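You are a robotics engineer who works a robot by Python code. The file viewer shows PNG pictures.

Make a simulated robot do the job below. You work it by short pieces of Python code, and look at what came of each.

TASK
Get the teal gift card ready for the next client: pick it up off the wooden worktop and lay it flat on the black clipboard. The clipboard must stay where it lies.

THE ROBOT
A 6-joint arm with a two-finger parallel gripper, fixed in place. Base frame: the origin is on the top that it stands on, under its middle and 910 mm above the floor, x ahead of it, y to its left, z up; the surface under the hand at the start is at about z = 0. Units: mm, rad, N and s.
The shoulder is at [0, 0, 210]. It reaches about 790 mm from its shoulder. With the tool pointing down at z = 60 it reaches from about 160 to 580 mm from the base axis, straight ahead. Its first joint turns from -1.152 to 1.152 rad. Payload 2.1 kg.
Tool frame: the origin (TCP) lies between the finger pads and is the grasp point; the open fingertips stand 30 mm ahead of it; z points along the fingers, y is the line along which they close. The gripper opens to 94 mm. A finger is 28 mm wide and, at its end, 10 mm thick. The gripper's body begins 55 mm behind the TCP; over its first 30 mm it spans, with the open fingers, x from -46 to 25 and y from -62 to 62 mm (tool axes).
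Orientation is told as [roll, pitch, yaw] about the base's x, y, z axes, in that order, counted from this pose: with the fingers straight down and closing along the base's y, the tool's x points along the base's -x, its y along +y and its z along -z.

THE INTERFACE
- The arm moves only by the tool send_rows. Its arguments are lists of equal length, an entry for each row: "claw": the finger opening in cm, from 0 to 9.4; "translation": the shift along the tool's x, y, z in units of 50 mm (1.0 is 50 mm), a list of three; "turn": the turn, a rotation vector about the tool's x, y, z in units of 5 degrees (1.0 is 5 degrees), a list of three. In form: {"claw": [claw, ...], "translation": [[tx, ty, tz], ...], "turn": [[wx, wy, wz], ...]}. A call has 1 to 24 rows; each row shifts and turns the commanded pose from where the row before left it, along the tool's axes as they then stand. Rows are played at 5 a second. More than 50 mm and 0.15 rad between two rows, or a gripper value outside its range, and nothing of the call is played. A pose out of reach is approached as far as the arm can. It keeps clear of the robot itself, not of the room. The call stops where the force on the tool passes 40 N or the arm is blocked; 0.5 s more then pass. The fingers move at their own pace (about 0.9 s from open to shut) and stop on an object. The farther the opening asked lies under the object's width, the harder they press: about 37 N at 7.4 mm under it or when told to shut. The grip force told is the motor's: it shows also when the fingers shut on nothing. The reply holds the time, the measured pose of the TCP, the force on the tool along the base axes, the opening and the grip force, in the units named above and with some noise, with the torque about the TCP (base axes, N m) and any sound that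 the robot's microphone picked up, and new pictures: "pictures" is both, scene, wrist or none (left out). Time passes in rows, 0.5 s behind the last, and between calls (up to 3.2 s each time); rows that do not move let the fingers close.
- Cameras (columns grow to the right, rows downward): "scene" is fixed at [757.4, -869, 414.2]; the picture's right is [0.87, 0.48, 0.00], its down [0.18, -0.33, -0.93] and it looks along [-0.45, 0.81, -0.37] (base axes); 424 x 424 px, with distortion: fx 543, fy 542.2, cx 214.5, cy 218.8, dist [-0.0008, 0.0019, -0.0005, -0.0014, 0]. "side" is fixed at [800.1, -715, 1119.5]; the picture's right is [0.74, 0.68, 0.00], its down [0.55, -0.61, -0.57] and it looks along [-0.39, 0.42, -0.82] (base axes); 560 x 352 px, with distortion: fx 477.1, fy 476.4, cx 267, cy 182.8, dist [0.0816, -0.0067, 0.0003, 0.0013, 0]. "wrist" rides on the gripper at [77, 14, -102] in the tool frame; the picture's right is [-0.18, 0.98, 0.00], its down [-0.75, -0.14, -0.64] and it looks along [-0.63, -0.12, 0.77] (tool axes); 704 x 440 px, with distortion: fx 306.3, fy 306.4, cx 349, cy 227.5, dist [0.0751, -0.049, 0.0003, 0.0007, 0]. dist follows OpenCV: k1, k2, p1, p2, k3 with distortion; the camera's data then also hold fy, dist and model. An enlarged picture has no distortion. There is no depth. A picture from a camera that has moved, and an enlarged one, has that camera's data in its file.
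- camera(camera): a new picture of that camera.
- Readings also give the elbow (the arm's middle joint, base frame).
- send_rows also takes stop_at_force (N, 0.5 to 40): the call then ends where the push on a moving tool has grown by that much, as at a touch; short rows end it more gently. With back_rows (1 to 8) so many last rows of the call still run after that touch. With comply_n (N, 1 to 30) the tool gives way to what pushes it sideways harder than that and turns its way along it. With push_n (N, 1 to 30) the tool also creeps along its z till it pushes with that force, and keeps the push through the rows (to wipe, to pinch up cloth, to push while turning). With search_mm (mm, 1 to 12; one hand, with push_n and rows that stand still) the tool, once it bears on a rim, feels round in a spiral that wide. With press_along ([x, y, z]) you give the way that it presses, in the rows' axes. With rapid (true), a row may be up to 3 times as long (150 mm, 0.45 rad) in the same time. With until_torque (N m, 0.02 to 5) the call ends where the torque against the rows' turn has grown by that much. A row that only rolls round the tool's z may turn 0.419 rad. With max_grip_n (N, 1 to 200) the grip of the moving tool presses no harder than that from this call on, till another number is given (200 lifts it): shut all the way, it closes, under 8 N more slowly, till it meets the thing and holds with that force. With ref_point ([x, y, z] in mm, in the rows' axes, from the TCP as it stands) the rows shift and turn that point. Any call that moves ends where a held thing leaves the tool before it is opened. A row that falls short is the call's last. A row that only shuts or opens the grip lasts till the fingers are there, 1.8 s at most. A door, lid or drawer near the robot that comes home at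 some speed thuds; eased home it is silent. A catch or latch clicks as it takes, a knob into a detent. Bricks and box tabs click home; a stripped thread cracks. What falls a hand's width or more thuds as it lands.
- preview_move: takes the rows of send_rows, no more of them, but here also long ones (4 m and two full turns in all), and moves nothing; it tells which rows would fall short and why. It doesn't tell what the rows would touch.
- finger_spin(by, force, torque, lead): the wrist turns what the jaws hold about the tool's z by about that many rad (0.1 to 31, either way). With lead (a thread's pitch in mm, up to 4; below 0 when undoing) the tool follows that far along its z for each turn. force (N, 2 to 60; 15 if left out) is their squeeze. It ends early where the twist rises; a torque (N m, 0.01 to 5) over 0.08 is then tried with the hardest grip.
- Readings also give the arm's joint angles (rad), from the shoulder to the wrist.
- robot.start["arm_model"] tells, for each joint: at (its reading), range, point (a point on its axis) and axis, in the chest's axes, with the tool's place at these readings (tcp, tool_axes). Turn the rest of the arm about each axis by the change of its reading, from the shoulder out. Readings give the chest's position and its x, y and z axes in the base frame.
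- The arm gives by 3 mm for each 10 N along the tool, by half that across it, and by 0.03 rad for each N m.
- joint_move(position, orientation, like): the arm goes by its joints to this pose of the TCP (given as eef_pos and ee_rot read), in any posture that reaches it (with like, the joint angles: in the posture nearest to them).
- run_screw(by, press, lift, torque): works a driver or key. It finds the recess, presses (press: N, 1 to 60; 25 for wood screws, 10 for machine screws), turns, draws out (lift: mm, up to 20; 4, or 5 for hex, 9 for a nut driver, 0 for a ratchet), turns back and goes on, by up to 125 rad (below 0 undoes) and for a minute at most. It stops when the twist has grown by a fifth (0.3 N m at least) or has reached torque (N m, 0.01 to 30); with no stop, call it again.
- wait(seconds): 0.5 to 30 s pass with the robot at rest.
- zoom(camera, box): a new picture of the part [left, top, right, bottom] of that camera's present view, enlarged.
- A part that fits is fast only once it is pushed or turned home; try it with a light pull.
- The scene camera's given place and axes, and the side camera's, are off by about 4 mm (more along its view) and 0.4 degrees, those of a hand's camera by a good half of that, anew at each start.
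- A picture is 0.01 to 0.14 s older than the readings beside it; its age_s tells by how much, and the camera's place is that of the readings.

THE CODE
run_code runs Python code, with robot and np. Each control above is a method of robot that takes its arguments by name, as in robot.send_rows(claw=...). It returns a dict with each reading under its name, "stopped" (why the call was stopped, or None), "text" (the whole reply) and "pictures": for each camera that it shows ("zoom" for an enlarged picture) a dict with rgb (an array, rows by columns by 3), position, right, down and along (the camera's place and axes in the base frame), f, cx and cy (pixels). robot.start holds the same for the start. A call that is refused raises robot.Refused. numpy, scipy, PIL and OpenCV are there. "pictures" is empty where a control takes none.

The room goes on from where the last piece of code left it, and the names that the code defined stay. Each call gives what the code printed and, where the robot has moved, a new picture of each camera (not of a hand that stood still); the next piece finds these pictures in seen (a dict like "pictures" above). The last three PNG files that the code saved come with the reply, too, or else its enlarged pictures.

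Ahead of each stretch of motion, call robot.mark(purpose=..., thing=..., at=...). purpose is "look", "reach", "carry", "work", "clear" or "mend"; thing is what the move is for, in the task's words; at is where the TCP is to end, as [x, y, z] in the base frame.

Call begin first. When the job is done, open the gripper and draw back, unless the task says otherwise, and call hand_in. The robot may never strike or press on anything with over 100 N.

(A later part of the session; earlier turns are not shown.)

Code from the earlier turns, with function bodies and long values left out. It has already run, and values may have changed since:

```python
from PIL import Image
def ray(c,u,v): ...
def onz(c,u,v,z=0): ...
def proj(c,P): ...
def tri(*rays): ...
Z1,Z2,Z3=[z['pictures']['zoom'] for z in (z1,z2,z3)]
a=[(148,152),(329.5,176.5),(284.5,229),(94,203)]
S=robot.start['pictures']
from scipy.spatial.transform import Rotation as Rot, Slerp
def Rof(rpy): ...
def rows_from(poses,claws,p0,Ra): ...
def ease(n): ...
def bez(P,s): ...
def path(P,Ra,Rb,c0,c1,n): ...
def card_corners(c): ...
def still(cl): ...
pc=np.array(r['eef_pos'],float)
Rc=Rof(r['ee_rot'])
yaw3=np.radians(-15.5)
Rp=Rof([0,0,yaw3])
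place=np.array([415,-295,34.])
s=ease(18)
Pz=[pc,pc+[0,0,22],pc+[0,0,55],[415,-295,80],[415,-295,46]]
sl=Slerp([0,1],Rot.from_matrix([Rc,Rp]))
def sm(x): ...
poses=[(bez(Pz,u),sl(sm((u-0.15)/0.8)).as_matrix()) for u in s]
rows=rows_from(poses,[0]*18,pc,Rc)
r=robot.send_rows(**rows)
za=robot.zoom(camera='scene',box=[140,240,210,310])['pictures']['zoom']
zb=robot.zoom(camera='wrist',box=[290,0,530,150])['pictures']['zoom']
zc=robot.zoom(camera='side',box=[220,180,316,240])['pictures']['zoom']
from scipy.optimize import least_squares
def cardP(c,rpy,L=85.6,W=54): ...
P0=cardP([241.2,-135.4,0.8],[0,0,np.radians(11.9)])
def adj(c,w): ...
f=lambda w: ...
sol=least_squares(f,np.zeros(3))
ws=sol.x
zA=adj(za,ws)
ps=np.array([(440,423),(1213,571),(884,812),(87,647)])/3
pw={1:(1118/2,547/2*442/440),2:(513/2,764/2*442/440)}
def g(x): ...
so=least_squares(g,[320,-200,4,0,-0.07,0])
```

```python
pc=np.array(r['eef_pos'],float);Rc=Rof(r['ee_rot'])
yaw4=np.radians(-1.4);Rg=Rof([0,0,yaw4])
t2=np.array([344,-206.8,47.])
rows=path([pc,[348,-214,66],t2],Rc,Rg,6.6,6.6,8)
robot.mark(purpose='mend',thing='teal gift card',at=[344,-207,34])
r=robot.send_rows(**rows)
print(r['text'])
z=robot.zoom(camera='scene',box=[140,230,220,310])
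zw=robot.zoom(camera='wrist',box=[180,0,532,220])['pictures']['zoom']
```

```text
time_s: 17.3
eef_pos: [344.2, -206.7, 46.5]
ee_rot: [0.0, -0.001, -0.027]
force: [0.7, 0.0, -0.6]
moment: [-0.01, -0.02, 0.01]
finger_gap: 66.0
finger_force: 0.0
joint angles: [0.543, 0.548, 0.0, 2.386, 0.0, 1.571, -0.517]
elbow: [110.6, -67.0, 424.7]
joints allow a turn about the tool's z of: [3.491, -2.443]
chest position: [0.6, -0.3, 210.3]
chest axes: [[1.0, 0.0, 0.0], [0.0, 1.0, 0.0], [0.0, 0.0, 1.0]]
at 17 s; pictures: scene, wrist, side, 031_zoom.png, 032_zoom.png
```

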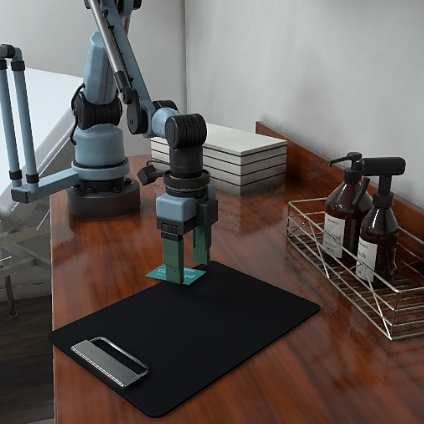

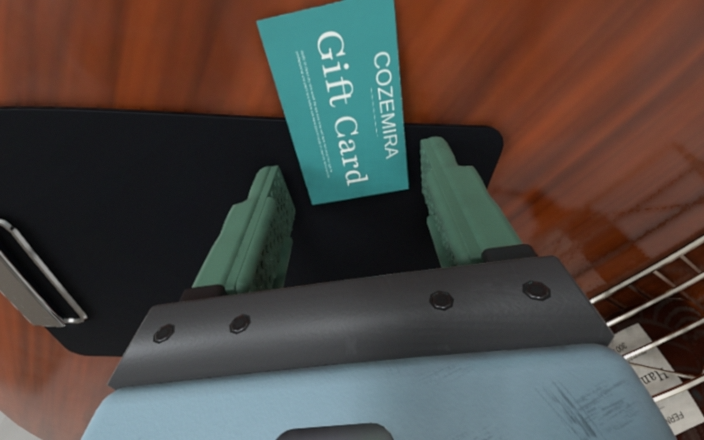

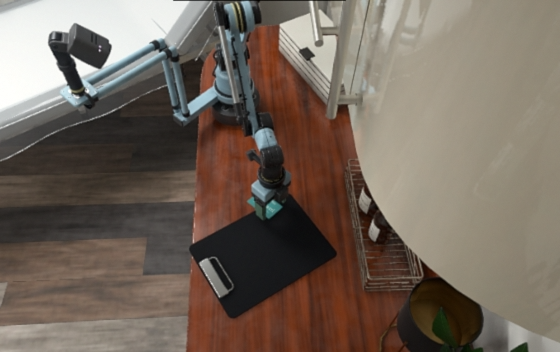

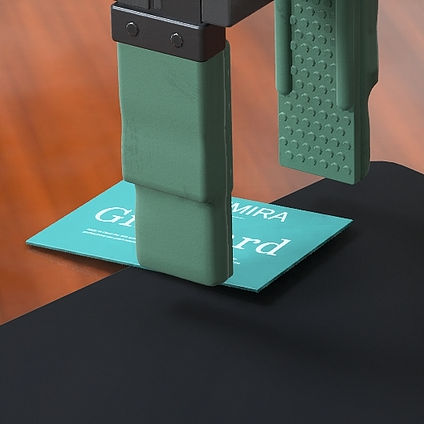

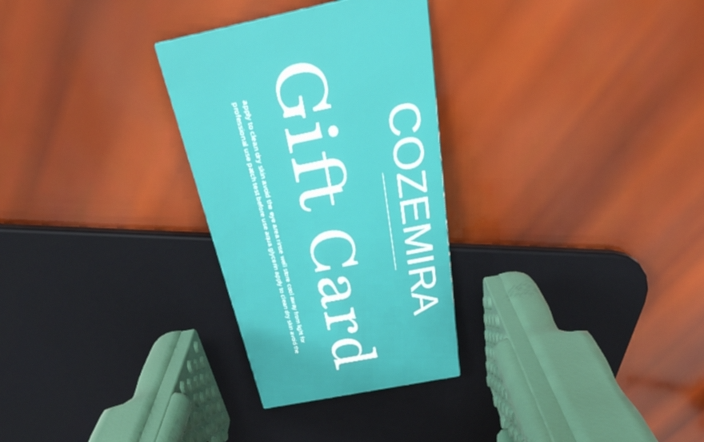

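```python
A,B,C=onz(zw,459.5,376,7),onz(zw,263.5,408,7),onz(zw,155,43,1)
print(A,B,C,(A+B)/2,np.degrees(np.arctan2(*(B-C)[1::-1])))
off=(A+B)[1]/2-1.6+0.45-r['eef_pos'][1];print('off',off)
if abs(off)<2:
    zs=[43,39.5,37,35.8,35,34.2,33.4,32.6,31.8,31,30.2,29.4]
    rows=rows_from([([344.3,-206.8+off,z],Rg) for z in zs],[6.6]*len(zs),t2,Rg)
    r=robot.send_rows(**rows,stop_at_force=1.5)
    print(r['text'])
    z=robot.zoom(camera='scene',box=[140,235,210,305])
    zw=robot.zoom(camera='wrist',box=[180,0,532,220])['pictures']['zoom']
```

```text
[ 363.88 -179.89    7.  ] [ 362.92 -233.92    7.  ] [ 277.25 -231.31    1.  ] [ 363.4 -206.9    7. ] -1.7417077103329668
off -1.3544346761449333
time_s: 19.4
eef_pos: [342.1, -208.2, 34.0]
ee_rot: [0.001, 0.0, -0.029]
force: [0.6, -0.1, -0.2]
moment: [-0.02, 0.0, 0.01]
finger_gap: 66.0
finger_force: 0.1
joint angles: [0.545, 0.583, 0.0, 2.426, 0.0, 1.571, -0.518]
elbow: [119.0, -71.8, 419.5]
joints allow a turn about the tool's z of: [3.491, -2.443]
chest position: [0.6, -0.3, 210.3]
chest axes: [[1.0, 0.0, 0.0], [0.0, 1.0, 0.0], [0.0, 0.0, 1.0]]
stopped in row 8: the force on the tool changed by as much as was asked; the commanded pose now lies on the row's line, as far along as the tool got
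at 19 s; pictures: scene, wrist, side, 035_zoom.png, 036_zoom.png
```

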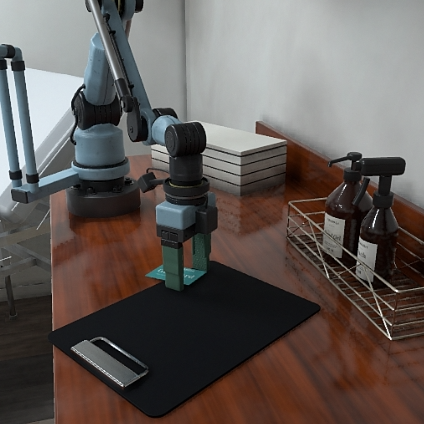

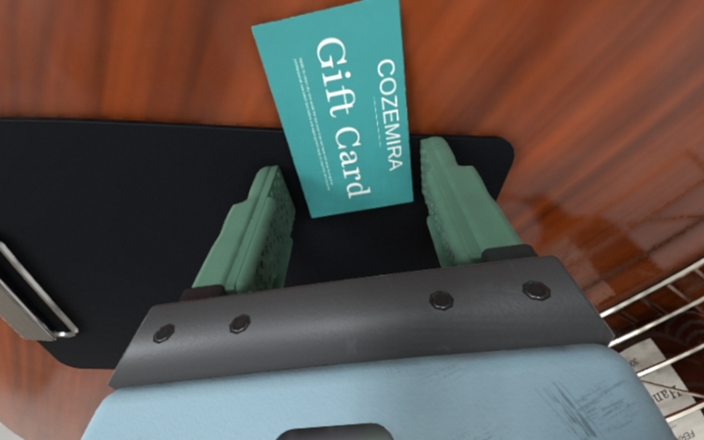

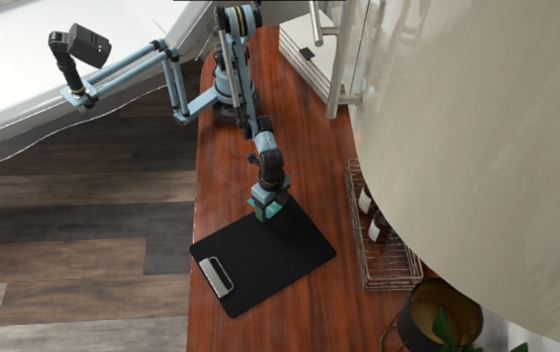

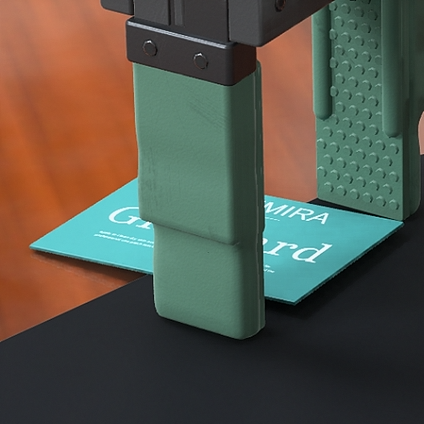

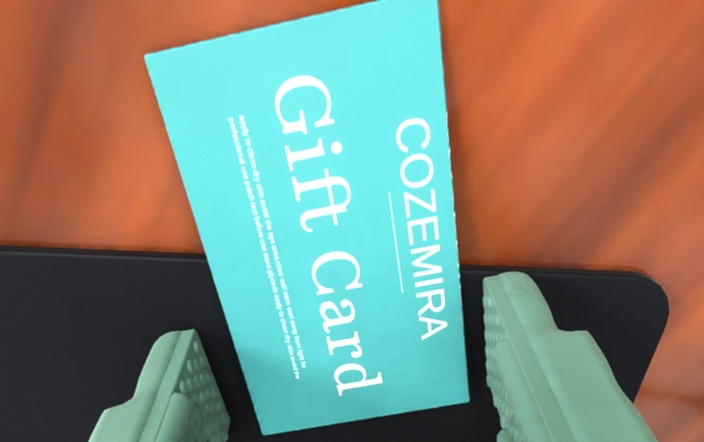

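```python
r=robot.send_rows(**still([0,0,0]),max_grip_n=7)
print(r['text'])
z=robot.zoom(camera='scene',box=[140,235,210,305])
zw=robot.zoom(camera='wrist',box=[180,0,532,220])['pictures']['zoom']
```

```text
time_s: 21.1
eef_pos: [342.1, -208.2, 34.2]
ee_rot: [0.001, 0.0, -0.029]
force: [-0.2, 0.0, 0.5]
mean force: [0.32, 0.24, 0.11]
moment: [0.03, 0.01, 0.02]
finger_gap: 53.4
finger_force: 9.0
joint angles: [0.545, 0.583, 0.0, 2.426, 0.0, 1.571, -0.518]
elbow: [119.0, -71.8, 419.5]
joints allow a turn about the tool's z of: [3.491, -2.443]
chest position: [0.6, -0.3, 210.3]
chest axes: [[1.0, 0.0, 0.0], [0.0, 1.0, 0.0], [0.0, 0.0, 1.0]]
at 21 s; pictures: scene, wrist, side, 039_zoom.png, 040_zoom.png
```

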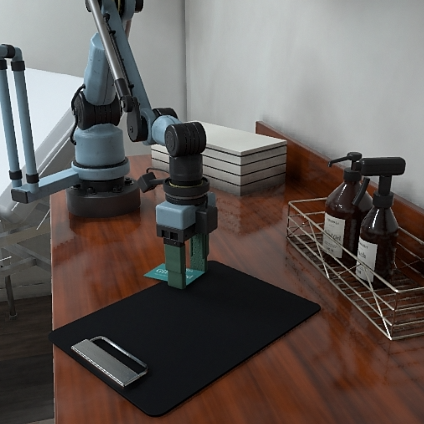

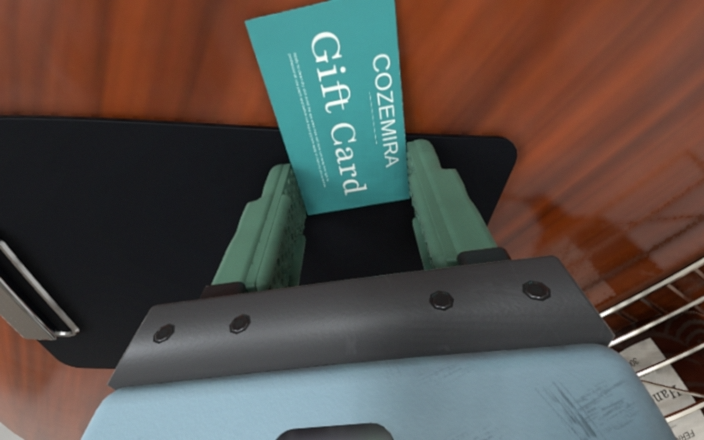

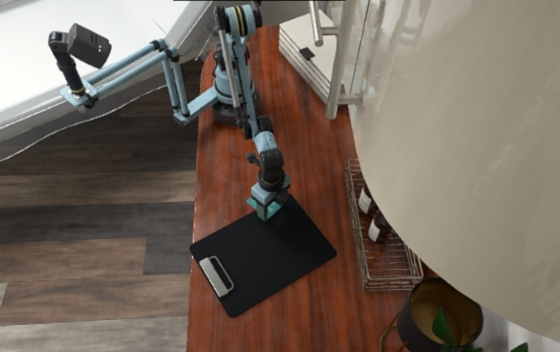

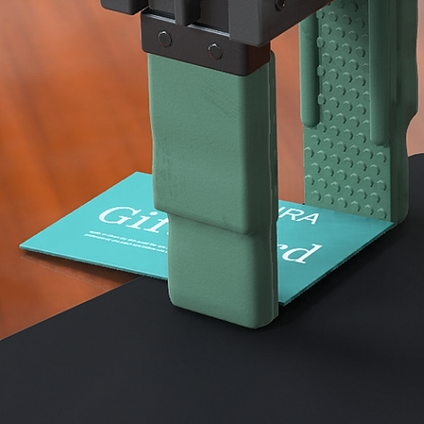

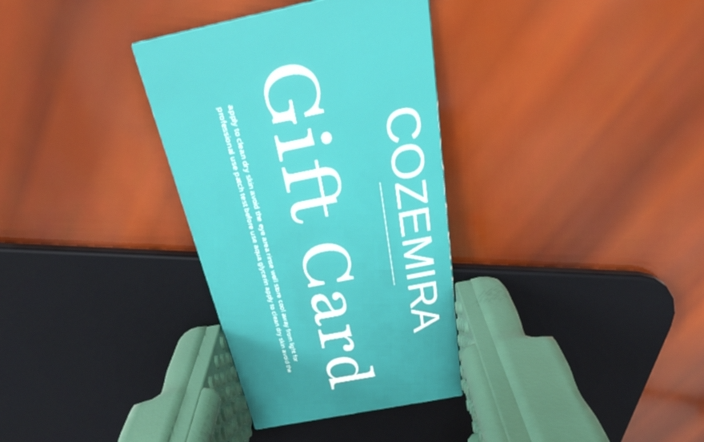

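```python
pc=np.array(r['eef_pos'],float);Rc=Rof(r['ee_rot'])
Rp=Rof([0,np.radians(2.5),yaw3])
e=np.array([432,-280,40.])
Pz=[pc,pc+[0,0,14],pc+[0,0,20],[e[0],e[1],54],e]
sl=Slerp([0,1],Rot.from_matrix([Rc,Rp]))
s=ease(13)
poses=[(bez(Pz,u),sl(sm((u-0.15)/0.8)).as_matrix()) for u in s]
print(np.array([p for p,_ in poses]))
robot.mark(purpose='carry',thing='teal gift card',at=[432,-280,34.5])
r=robot.send_rows(**rows_from(poses,[0]*len(s),pc,Rc))
print(r['text'])
if r['stopped'] is None and r['finger_gap']>51:
    zs=[38,36.5,35.6,34.8,34,33.2,32.4,31.6]
    r=robot.send_rows(**rows_from([([e[0],e[1],z],Rp) for z in zs],[0]*len(zs),e,Rp),stop_at_force=1.5)
    print(r['text'])
z=robot.zoom(camera='scene',box=[160,265,240,345])
zw=robot.zoom(camera='wrist',box=[180,0,532,220])['pictures']['zoom']
```

```text
[[ 342.1  -208.2    35.13]
 [ 342.19 -208.27   37.58]
 [ 342.9  -208.84   40.91]
 [ 345.54 -210.95   44.45]
 [ 351.82 -215.97   47.6 ]
 [ 362.91 -224.82   49.84]
 [ 378.37 -237.17   50.84]
 [ 395.91 -251.17   50.44]
 [ 412.08 -264.09   48.75]
 [ 423.83 -273.47   46.13]
 [ 429.99 -278.4    43.24]
 [ 431.85 -279.88   40.92]
 [ 432.   -280.     40.  ]]
time_s: 23.9
eef_pos: [433.1, -279.8, 38.6]
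ee_rot: [-0.002, 0.046, -0.262]
force: [0.6, 0.2, -0.6]
moment: [0.0, -0.02, 0.0]
finger_gap: 53.4
finger_force: 9.2
joint angles: [0.567, 0.953, 0.0, 2.068, -0.016, 1.613, -0.304]
elbow: [171.3, -109.8, 356.1]
joints allow a turn about the tool's z of: [3.316, -2.618]
chest position: [0.6, -0.3, 210.3]
chest axes: [[1.0, 0.0, 0.0], [0.0, 1.0, 0.0], [0.0, 0.0, 1.0]]
time_s: 25.5
eef_pos: [433.1, -280.4, 34.4]
ee_rot: [-0.002, 0.043, -0.264]
force: [-0.1, 0.8, -0.9]
moment: [-0.01, 0.01, 0.01]
finger_gap: 53.4
finger_force: 8.9
joint angles: [0.569, 0.969, 0.0, 2.077, -0.016, 1.613, -0.305]
elbow: [175.0, -114.4, 353.0]
joints allow a turn about the tool's z of: [3.316, -2.618]
chest position: [0.6, -0.3, 210.3]
chest axes: [[1.0, 0.0, 0.0], [0.0, 1.0, 0.0], [0.0, 0.0, 1.0]]
stopped in row 5: the force on the tool changed by as much as was asked; the commanded pose now lies on the row's line, as far along as the tool got
at 26 s; pictures: scene, wrist, side, 044_zoom.png, 045_zoom.png
```

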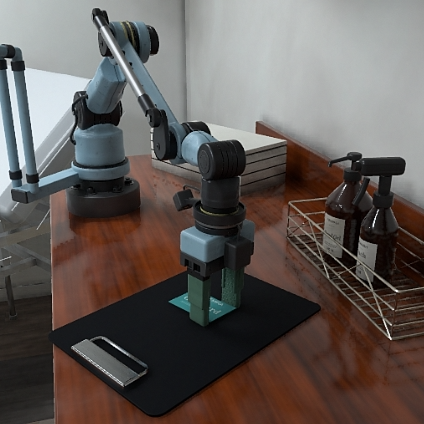

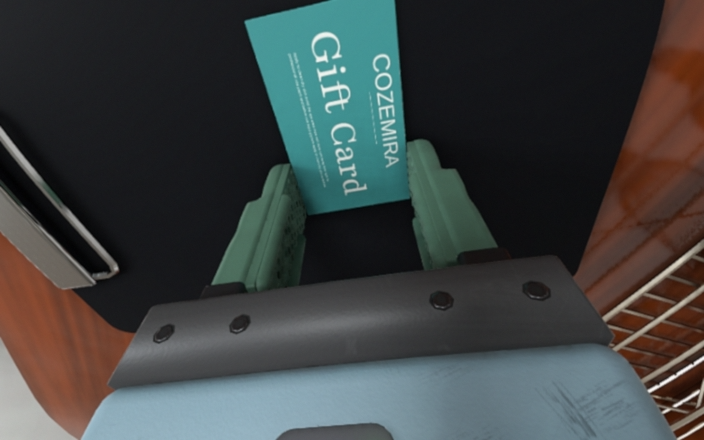

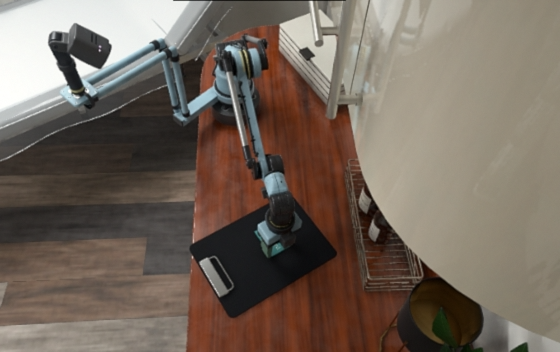

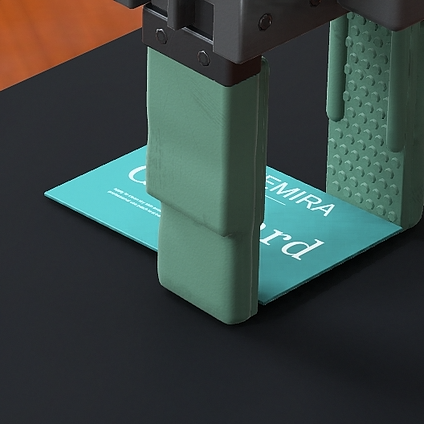

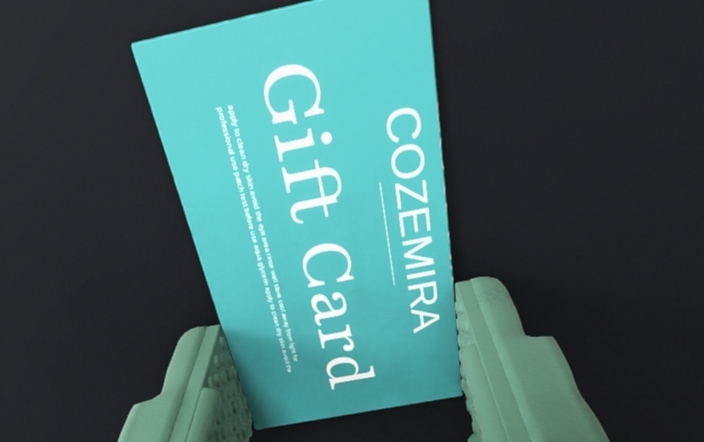

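```python
pc=np.array(r['eef_pos'],float);Rc=Rof(r['ee_rot'])
up=np.array([415,-255,170.])
robot.mark(purpose='clear',thing='teal gift card',at=up.tolist())
rw=path([pc,pc+[0,0,70],up],Rc,Rof([0,0,yaw3]),6.6,9.4,9)
st=still([6.6,6.6])
r=robot.send_rows(**{k:st[k]+rw[k] for k in rw})
print(r['text'])
zs_=robot.zoom(camera='scene',box=[160,265,240,345])['pictures']['zoom']
N=robot.camera(camera='scene')['pictures']['scene']['rgb']
Image.fromarray(np.hstack([S['scene']['rgb'],N,np.clip(np.abs(N.astype(int)-S['scene']['rgb'])*3,0,255).astype(np.uint8)])).save('cmp.png')
Image.fromarray(zs_['rgb']).resize((848,848),Image.LANCZOS).save('a.png')
```

```text
time_s: 28.5
eef_pos: [414.5, -253.3, 170.0]
ee_rot: [0.004, 0.003, -0.269]
force: [-0.6, -0.2, -0.2]
moment: [0.01, 0.0, -0.01]
finger_gap: 94.2
finger_force: 0.0
joint angles: [0.55, 0.607, 0.0, 1.77, 0.003, 1.576, -0.281]
elbow: [120.4, -74.5, 411.3]
joints allow a turn about the tool's z of: [3.142, -2.618]
chest position: [0.6, -0.3, 210.3]
chest axes: [[1.0, 0.0, 0.0], [0.0, 1.0, 0.0], [0.0, 0.0, 1.0]]
at 29 s; pictures: scene, wrist, side, cmp.png, a.png
```

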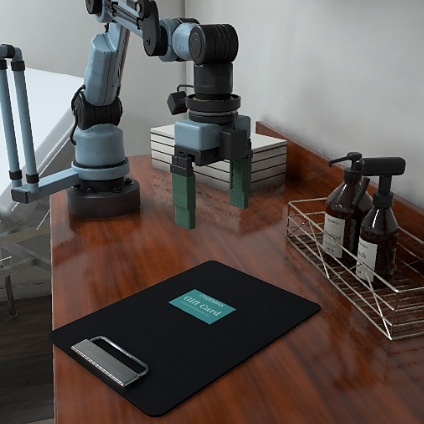

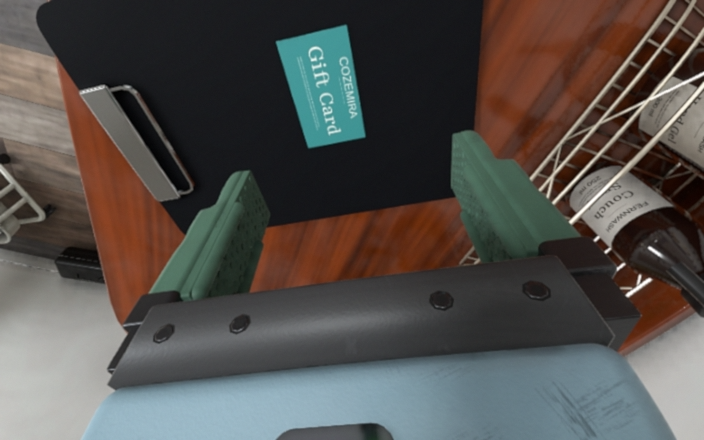

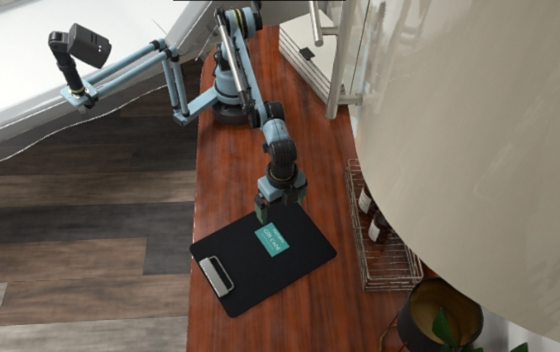

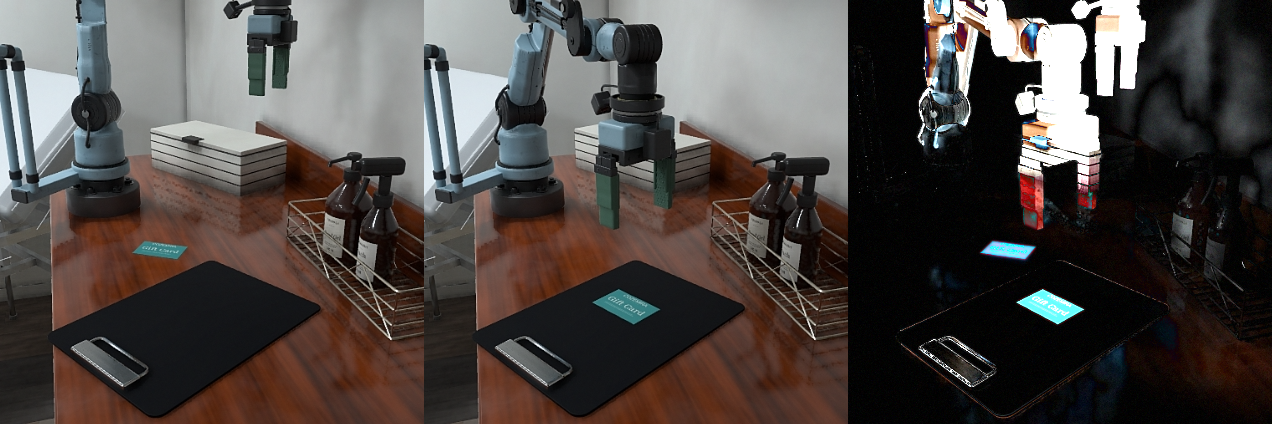

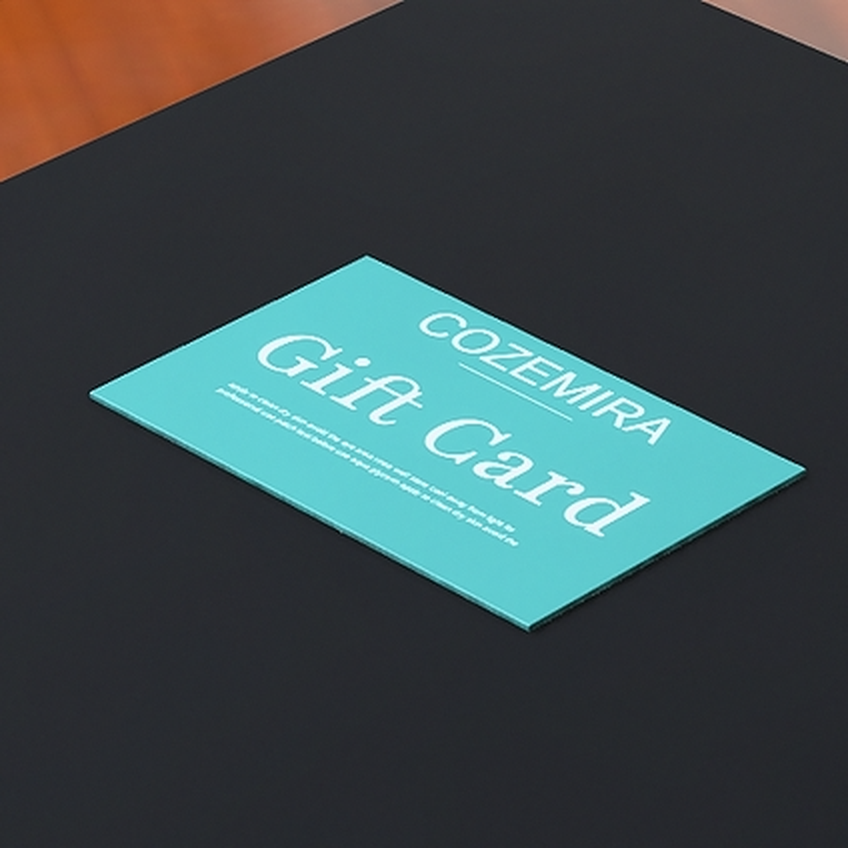

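Request:
hand_in()

```text
Handed in.
```

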